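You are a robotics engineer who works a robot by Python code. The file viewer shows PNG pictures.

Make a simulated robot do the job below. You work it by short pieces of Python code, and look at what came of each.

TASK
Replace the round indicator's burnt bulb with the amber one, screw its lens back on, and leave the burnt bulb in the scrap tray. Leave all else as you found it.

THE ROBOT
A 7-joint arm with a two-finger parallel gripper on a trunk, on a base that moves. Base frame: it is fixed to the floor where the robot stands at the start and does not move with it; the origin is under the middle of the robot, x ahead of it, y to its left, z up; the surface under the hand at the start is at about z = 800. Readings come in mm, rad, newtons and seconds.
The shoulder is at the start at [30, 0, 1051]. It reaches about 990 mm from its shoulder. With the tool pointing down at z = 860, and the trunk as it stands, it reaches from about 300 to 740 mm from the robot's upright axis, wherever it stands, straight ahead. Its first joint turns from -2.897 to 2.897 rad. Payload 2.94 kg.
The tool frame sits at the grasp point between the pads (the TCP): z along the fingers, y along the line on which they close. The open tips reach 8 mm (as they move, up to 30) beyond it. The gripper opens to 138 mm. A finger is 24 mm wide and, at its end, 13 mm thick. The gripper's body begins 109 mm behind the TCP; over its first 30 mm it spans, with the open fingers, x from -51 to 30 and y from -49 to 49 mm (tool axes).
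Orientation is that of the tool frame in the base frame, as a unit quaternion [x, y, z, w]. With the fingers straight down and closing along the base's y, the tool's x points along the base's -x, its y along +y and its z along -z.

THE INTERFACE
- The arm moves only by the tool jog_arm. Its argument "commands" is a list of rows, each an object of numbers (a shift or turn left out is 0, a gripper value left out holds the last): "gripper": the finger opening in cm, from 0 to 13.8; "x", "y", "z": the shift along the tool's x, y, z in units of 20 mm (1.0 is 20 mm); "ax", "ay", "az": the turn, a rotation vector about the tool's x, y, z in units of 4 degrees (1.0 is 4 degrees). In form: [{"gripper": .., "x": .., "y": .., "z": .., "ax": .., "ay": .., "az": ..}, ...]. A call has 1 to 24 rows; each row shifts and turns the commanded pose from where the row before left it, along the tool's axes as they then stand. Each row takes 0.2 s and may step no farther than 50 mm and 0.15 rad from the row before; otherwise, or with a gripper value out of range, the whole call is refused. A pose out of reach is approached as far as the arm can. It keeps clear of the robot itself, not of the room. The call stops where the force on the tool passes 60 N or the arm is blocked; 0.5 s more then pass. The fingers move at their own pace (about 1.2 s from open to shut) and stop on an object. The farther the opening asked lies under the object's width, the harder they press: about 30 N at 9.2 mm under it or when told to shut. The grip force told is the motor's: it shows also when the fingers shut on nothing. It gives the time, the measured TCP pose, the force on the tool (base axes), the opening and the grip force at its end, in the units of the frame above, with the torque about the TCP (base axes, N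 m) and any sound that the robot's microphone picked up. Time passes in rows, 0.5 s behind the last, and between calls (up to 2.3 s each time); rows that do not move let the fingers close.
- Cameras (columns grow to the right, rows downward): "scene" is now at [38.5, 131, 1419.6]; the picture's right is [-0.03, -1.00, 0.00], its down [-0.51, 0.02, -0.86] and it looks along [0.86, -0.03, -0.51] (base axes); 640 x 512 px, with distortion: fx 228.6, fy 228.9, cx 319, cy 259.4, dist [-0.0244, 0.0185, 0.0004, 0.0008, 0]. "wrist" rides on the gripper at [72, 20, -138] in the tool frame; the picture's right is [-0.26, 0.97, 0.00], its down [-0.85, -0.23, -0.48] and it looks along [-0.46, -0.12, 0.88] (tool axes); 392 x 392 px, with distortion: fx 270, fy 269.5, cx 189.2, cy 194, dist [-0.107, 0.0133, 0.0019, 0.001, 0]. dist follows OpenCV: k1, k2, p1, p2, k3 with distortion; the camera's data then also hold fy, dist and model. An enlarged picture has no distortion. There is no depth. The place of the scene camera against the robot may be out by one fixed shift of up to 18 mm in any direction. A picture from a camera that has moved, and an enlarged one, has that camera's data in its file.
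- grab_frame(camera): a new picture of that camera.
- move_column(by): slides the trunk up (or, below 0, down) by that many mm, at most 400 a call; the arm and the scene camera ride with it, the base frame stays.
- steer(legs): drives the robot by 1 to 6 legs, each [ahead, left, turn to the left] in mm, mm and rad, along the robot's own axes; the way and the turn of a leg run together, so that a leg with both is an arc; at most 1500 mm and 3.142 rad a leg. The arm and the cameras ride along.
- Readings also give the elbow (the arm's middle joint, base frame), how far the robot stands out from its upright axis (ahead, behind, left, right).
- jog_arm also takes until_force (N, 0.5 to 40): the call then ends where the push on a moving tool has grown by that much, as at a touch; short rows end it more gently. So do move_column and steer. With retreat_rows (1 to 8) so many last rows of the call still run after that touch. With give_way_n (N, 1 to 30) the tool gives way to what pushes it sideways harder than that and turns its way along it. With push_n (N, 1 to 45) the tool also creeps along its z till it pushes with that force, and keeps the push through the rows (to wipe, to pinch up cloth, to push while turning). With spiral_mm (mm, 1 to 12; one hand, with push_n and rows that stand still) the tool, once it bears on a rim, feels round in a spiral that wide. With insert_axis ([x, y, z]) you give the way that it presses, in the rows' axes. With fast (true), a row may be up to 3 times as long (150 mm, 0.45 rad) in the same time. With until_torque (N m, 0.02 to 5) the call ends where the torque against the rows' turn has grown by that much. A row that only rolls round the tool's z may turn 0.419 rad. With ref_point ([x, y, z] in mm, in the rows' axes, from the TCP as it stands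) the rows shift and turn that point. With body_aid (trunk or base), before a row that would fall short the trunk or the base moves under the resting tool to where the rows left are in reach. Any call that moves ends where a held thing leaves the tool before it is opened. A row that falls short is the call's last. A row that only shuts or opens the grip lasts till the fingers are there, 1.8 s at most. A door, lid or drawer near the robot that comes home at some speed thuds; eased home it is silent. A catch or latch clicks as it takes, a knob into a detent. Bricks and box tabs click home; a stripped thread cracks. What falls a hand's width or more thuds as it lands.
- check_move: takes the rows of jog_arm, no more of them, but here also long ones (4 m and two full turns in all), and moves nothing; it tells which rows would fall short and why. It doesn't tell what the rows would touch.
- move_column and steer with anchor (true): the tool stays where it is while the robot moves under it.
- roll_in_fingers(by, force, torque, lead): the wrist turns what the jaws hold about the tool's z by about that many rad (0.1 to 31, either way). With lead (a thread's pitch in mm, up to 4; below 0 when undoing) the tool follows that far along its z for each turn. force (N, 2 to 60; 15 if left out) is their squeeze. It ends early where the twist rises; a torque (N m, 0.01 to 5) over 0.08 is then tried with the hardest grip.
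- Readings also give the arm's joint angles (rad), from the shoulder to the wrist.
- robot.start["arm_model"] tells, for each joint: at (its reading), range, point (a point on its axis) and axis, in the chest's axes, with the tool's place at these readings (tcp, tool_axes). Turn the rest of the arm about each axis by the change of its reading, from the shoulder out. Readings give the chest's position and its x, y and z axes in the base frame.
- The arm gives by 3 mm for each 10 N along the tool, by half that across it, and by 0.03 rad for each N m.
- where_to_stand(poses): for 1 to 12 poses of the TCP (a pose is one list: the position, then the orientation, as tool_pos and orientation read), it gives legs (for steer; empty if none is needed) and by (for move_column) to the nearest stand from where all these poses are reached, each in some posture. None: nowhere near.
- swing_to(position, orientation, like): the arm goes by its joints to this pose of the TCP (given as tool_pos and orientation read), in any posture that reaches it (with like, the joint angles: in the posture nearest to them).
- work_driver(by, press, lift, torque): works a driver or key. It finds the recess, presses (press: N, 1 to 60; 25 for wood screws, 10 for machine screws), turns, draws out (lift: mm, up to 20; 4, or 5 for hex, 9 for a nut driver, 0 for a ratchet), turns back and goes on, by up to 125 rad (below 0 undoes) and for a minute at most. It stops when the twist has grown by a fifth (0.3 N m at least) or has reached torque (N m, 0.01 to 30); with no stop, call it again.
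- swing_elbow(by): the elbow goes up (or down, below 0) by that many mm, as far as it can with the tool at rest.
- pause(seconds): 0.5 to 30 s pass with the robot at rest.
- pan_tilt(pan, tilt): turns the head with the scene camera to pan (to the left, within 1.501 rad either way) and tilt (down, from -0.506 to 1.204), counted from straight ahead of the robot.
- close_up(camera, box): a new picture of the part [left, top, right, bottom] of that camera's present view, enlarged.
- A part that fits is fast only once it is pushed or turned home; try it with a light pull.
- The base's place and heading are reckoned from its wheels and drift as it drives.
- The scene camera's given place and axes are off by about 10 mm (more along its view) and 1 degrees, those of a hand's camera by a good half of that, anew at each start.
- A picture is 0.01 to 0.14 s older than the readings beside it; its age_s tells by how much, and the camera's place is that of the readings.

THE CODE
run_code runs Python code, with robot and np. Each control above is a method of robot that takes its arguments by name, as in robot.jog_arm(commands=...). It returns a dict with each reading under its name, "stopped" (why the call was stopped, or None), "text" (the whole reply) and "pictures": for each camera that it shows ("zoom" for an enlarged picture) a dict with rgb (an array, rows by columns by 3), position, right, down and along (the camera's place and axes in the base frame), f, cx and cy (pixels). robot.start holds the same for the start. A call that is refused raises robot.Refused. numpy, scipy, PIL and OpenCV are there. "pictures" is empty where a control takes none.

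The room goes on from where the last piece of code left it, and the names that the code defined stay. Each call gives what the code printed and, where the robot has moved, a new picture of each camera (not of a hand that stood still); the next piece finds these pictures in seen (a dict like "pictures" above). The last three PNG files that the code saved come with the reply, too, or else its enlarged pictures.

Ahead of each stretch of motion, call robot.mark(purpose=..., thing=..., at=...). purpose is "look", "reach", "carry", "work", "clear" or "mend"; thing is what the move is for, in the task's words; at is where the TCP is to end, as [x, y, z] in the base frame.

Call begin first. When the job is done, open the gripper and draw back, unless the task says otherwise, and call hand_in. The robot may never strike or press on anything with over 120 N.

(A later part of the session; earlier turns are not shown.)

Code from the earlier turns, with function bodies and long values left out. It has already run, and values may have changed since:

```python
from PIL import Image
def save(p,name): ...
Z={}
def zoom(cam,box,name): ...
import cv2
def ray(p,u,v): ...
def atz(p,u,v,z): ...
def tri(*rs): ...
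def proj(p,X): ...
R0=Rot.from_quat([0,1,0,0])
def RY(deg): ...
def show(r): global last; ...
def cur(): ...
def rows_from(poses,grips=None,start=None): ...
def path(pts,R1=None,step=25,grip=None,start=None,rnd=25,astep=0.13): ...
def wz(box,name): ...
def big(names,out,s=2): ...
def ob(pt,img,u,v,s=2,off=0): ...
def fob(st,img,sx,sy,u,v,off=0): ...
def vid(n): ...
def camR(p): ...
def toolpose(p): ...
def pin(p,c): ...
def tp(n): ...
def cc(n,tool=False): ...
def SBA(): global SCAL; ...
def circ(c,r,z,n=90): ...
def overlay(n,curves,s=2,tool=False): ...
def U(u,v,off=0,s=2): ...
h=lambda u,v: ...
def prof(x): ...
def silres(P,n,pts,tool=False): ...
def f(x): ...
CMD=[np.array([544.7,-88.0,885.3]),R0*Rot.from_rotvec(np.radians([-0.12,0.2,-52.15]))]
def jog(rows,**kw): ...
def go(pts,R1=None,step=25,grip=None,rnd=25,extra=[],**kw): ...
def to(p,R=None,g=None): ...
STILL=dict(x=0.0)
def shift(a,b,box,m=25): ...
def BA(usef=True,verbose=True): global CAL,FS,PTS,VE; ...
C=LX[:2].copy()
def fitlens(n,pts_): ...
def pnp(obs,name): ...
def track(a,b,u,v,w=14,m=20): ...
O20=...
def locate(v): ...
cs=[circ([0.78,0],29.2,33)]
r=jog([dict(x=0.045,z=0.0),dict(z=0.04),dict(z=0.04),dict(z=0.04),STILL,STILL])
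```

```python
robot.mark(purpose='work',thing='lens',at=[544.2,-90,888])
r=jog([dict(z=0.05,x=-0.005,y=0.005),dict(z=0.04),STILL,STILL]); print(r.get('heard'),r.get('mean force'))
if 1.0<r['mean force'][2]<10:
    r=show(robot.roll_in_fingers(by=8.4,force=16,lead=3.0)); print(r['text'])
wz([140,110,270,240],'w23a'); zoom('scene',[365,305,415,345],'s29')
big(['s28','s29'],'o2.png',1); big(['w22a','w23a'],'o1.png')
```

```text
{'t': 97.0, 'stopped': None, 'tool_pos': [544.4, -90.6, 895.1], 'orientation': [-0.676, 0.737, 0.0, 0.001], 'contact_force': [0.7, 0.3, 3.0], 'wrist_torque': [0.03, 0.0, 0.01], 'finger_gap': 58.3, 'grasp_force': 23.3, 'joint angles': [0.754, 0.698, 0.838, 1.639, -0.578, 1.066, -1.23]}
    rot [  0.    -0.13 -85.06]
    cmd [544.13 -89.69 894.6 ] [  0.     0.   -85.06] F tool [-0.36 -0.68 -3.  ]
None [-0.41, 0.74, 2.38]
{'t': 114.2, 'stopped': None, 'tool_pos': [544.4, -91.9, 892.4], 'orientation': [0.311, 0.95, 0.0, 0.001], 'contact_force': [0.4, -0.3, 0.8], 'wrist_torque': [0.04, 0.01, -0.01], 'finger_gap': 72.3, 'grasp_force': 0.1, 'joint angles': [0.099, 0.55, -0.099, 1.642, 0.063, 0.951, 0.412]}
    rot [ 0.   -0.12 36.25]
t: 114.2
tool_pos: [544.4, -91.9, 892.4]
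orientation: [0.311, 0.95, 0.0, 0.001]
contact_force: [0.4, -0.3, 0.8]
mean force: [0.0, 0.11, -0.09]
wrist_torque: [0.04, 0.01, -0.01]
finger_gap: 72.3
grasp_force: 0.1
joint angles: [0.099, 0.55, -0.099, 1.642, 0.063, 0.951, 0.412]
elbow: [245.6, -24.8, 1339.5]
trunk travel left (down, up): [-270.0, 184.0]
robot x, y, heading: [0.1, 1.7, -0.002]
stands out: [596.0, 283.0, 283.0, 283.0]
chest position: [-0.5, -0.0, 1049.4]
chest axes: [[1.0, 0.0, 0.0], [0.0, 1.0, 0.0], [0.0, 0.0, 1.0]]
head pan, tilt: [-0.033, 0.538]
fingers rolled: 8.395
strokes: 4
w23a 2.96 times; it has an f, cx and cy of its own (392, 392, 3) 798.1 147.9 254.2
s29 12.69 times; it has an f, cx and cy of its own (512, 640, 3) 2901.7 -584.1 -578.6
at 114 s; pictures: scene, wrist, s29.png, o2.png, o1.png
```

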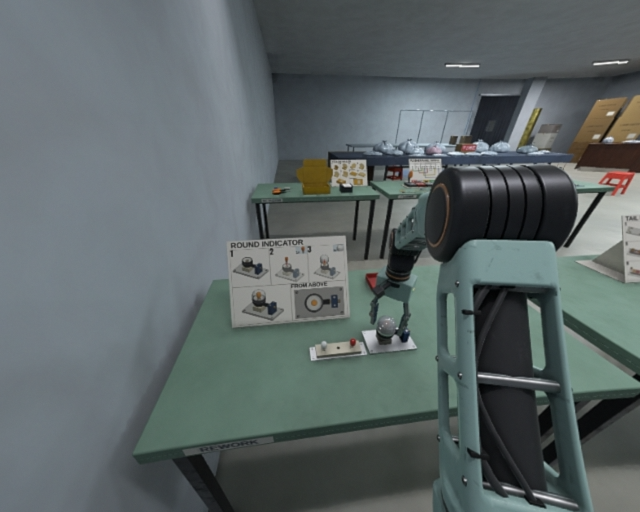

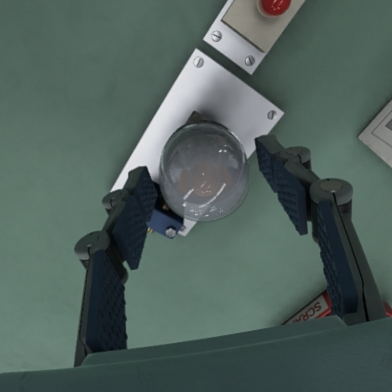

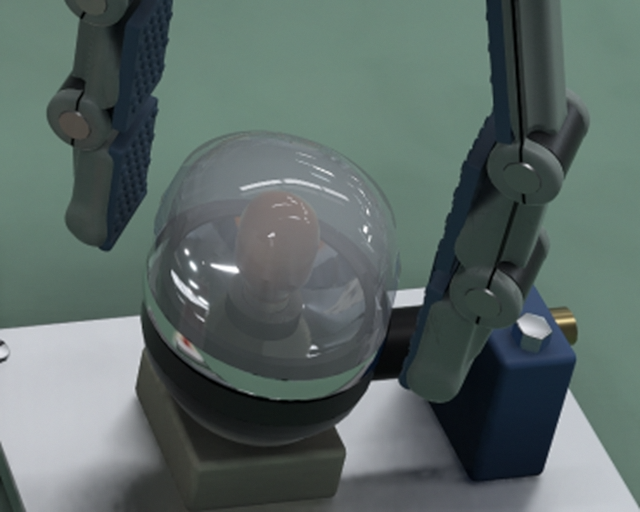

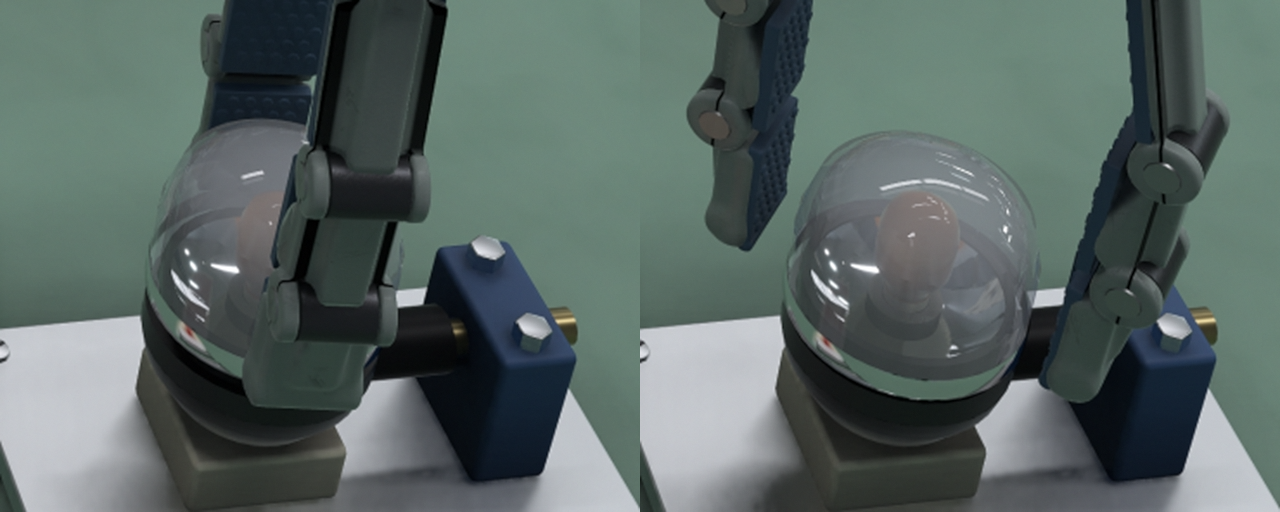

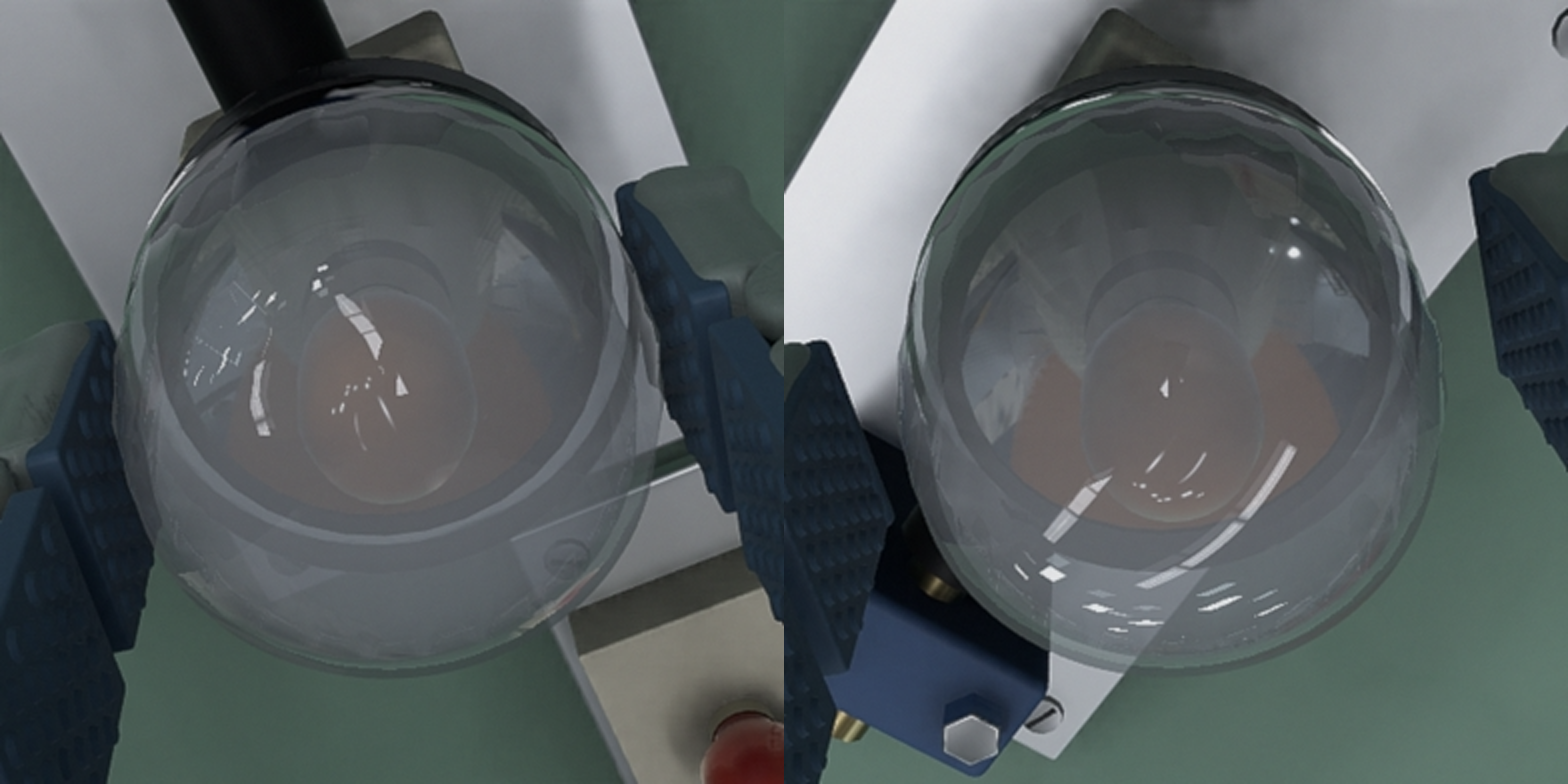

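```python
r=show(robot.roll_in_fingers(by=8.4,force=16,lead=3.0,torque=0.5)); print(r['text'])
wz([140,110,270,240],'w24a'); zoom('scene',[365,305,415,345],'s30'); zoom('scene',[355,305,425,361],'s31')
big(['s9','s30'],'o2.png',1); big(['s3','s31'],'o1.png',1)
print(shift('s9','s30',(460,380,560,485)),shift('s9','s30',(280,370,365,414)))
```

```text
{'t': 130.3, 'stopped': 'the twist at the wrist rose to the torque asked for', 'tool_pos': [544.0, -89.8, 891.0], 'orientation': [0.462, 0.887, 0.005, -0.001], 'contact_force': [-0.3, 0.0, -0.9], 'wrist_torque': [0.01, 0.01, -0.02], 'finger_gap': 72.3, 'grasp_force': 0.0, 'joint angles': [0.04, 0.555, -0.187, 1.646, 0.133, 0.951, 0.684]}
    rot [-0.6   0.12 55.03]
t: 130.3
tool_pos: [544.0, -89.8, 891.0]
orientation: [0.462, 0.887, 0.005, -0.001]
contact_force: [-0.3, 0.0, -0.9]
mean force: [-0.31, -0.07, -0.12]
wrist_torque: [0.01, 0.01, -0.02]
finger_gap: 72.3
grasp_force: 0.0
joint angles: [0.04, 0.555, -0.187, 1.646, 0.133, 0.951, 0.684]
elbow: [249.3, -15.1, 1335.9]
trunk travel left (down, up): [-270.0, 184.0]
robot x, y, heading: [0.1, 1.7, -0.002]
stands out: [599.0, 283.0, 283.0, 283.0]
chest position: [-0.5, -0.0, 1049.4]
chest axes: [[1.0, 0.0, 0.0], [0.0, 1.0, 0.0], [0.0, 0.0, 1.0]]
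head pan, tilt: [-0.033, 0.538]
fingers rolled: 4.328
strokes: 4
stopped: the twist at the wrist rose to the torque asked for
w24a 2.96 times; it has an f, cx and cy of its own (392, 392, 3) 798.1 147.9 254.2
s30 12.69 times; it has an f, cx and cy of its own (512, 640, 3) 2901.7 -584.1 -578.6
s31 9.08 times; it has an f, cx and cy of its own (512, 640, 3) 2074.6 -327.1 -413.8
(array([ 0.5 , -3.25]), 0.9884041547775269) (array([-1.75, -2.75]), 0.7752780914306641)
at 130 s; pictures: scene, wrist, s31.png, o2.png, o1.png
```

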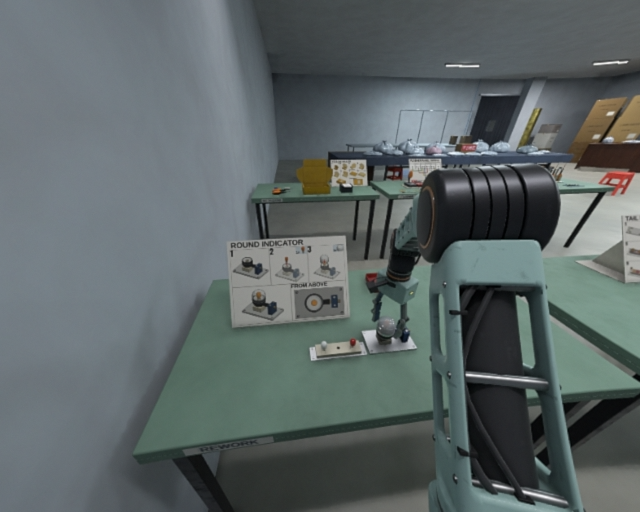

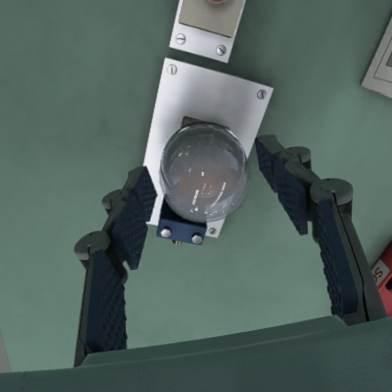

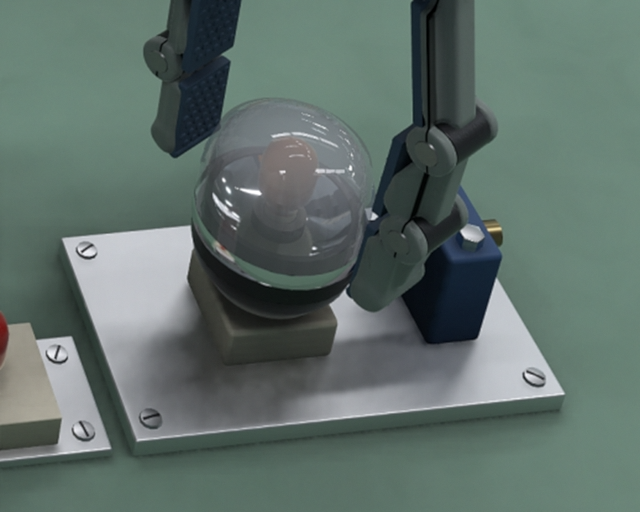

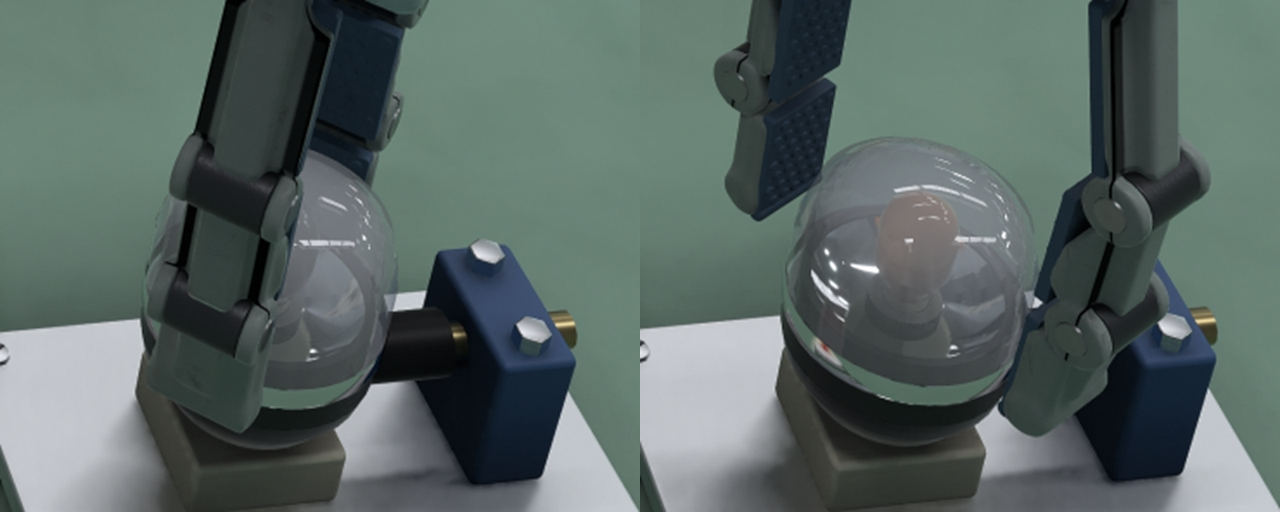

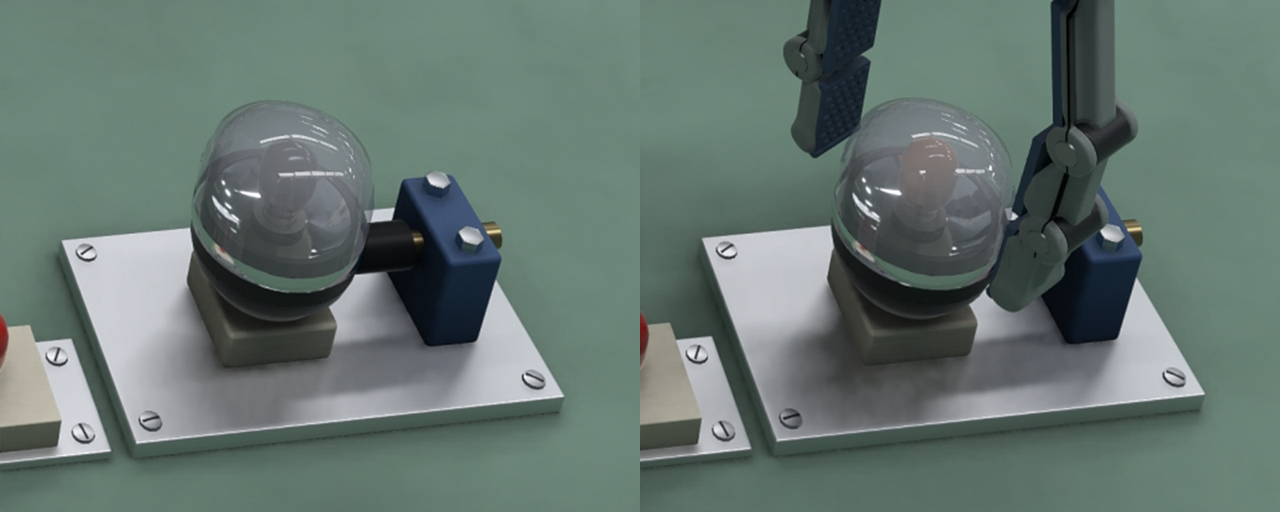

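```python
CMD[:]=cur()
robot.mark(purpose='clear',thing='lens',at=[500,-160,1040])
rows=path([[544,-90,985],[500,-160,1040]],None,step=22,start=tuple(CMD),rnd=40)
for w in rows[1:]: w['gripper']=10.0
r=jog(rows)
zoom('scene',[355,305,425,361],'s32'); zoom('scene',[355,262,415,302],'s33'); zoom('scene',[305,330,375,366],'s34')
big(['s3','s32'],'o1.png',1); big(['s5','s33'],'o2.png',1); big(['s2','s34'],'o3.png',1)
print(shift('s3','s32',(400,165,505,350)),shift('s3','s32',(200,320,340,370)),shift('s3','s32',(215,255,345,300)),shift('s3','s32',(215,90,350,132)))
```

```text
{'t': 132.8, 'stopped': None, 'tool_pos': [500.2, -160.1, 1039.6], 'orientation': [0.462, 0.887, 0.005, -0.001], 'contact_force': [0.2, -0.8, -0.2], 'wrist_torque': [0.02, -0.01, 0.04], 'finger_gap': 99.3, 'grasp_force': 0.0, 'joint angles': [0.147, 0.342, -0.248, 1.522, 0.096, 1.288, 0.553]}
    rot [-0.6   0.12 55.03]
    cmd [ 500. -160. 1040.] [-0.6   0.12 55.03] F tool [-0.77 -0.3   0.19]
s32 9.08 times; it has an f, cx and cy of its own (512, 640, 3) 2074.6 -327.1 -413.8
s33 10.63 times; it has an f, cx and cy of its own (512, 640, 3) 2429.2 -383.1 15.3
s34 9.10 times; it has an f, cx and cy of its own (512, 640, 3) 2079.4 128.5 -551.4
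(array([ 0.5, -2.5]), 0.9954270124435425) (array([ 0.5 , -2.25]), 0.9750968217849731) (array([ 0.5, -2.5]), 0.9840191602706909) (array([ 0.75, -2.5 ]), 0.9730457067489624)
at 133 s; pictures: scene, wrist, o1.png, o2.png, o3.png
```

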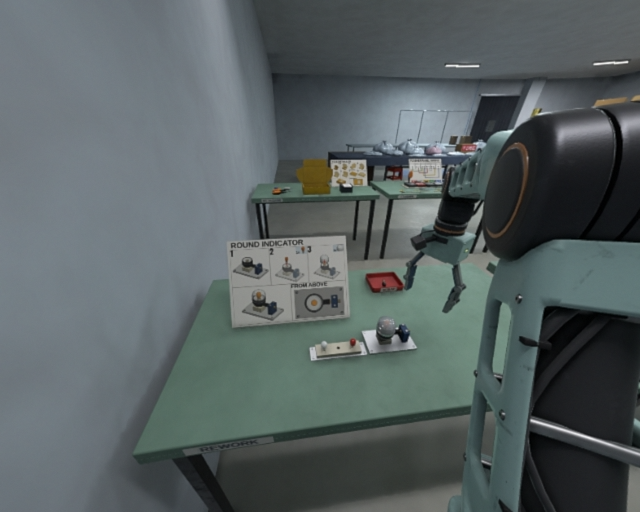

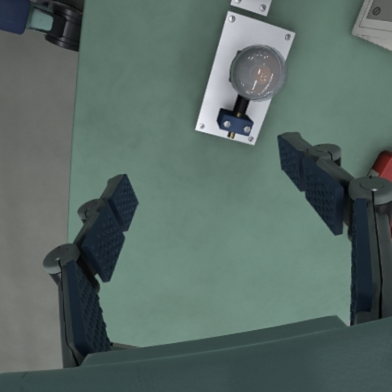

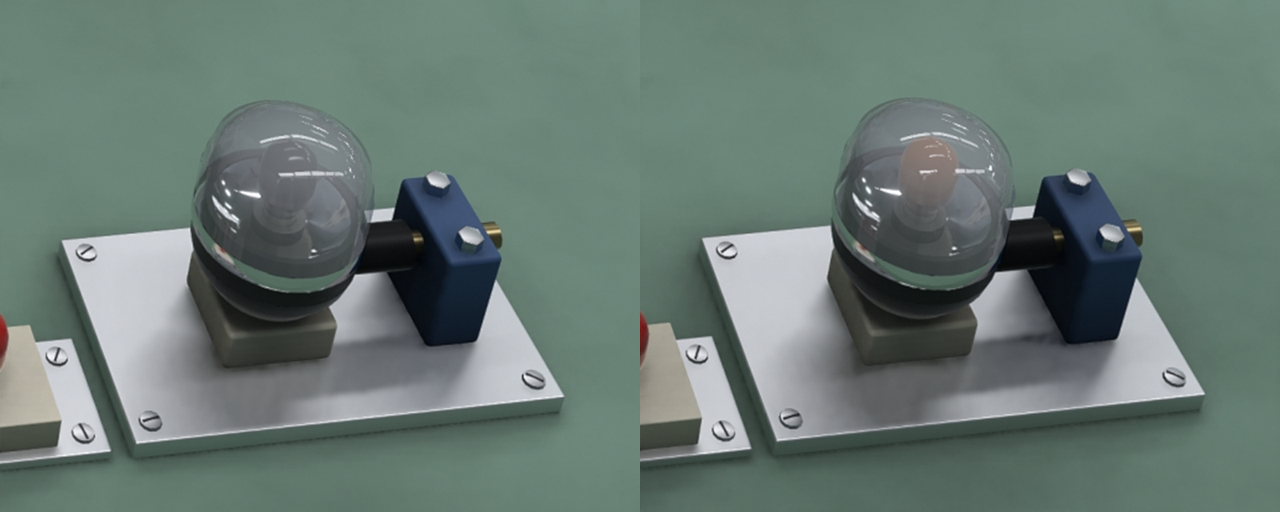

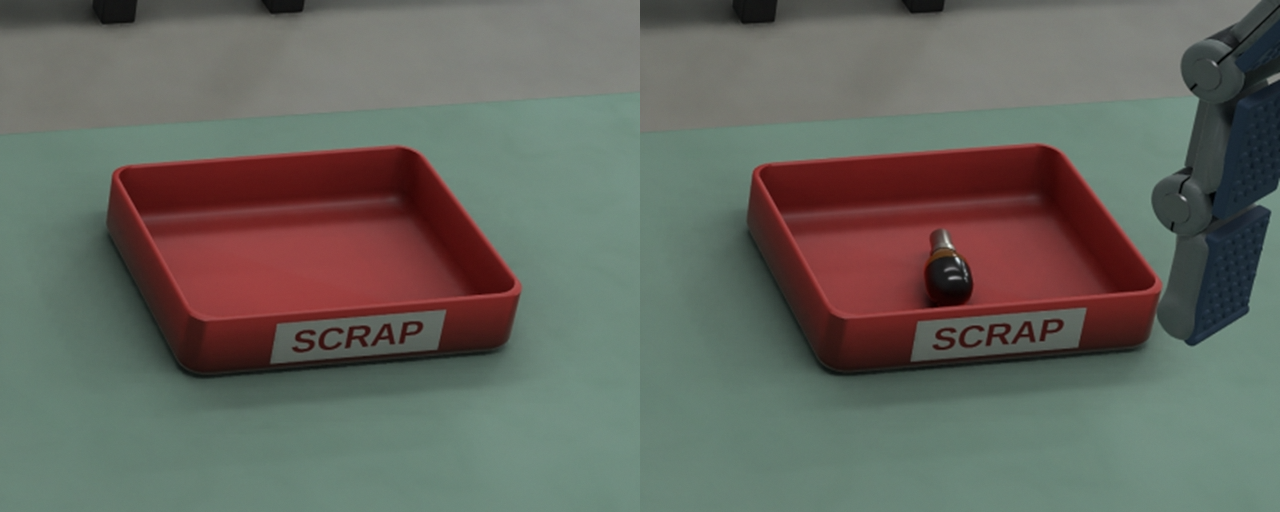

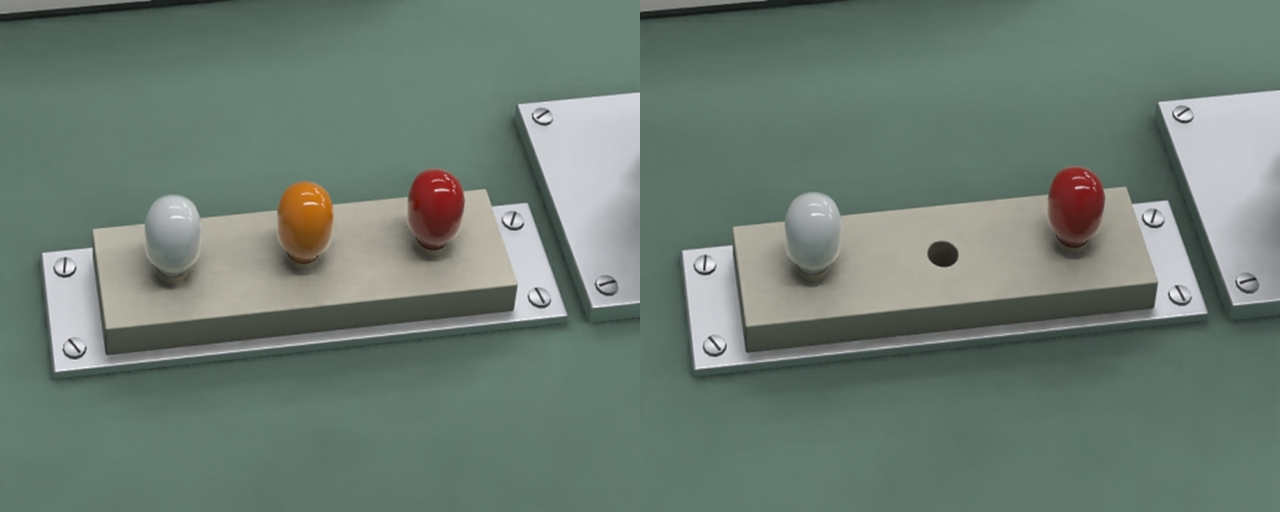

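Request:
hand_in()

```text
Handed in.
```

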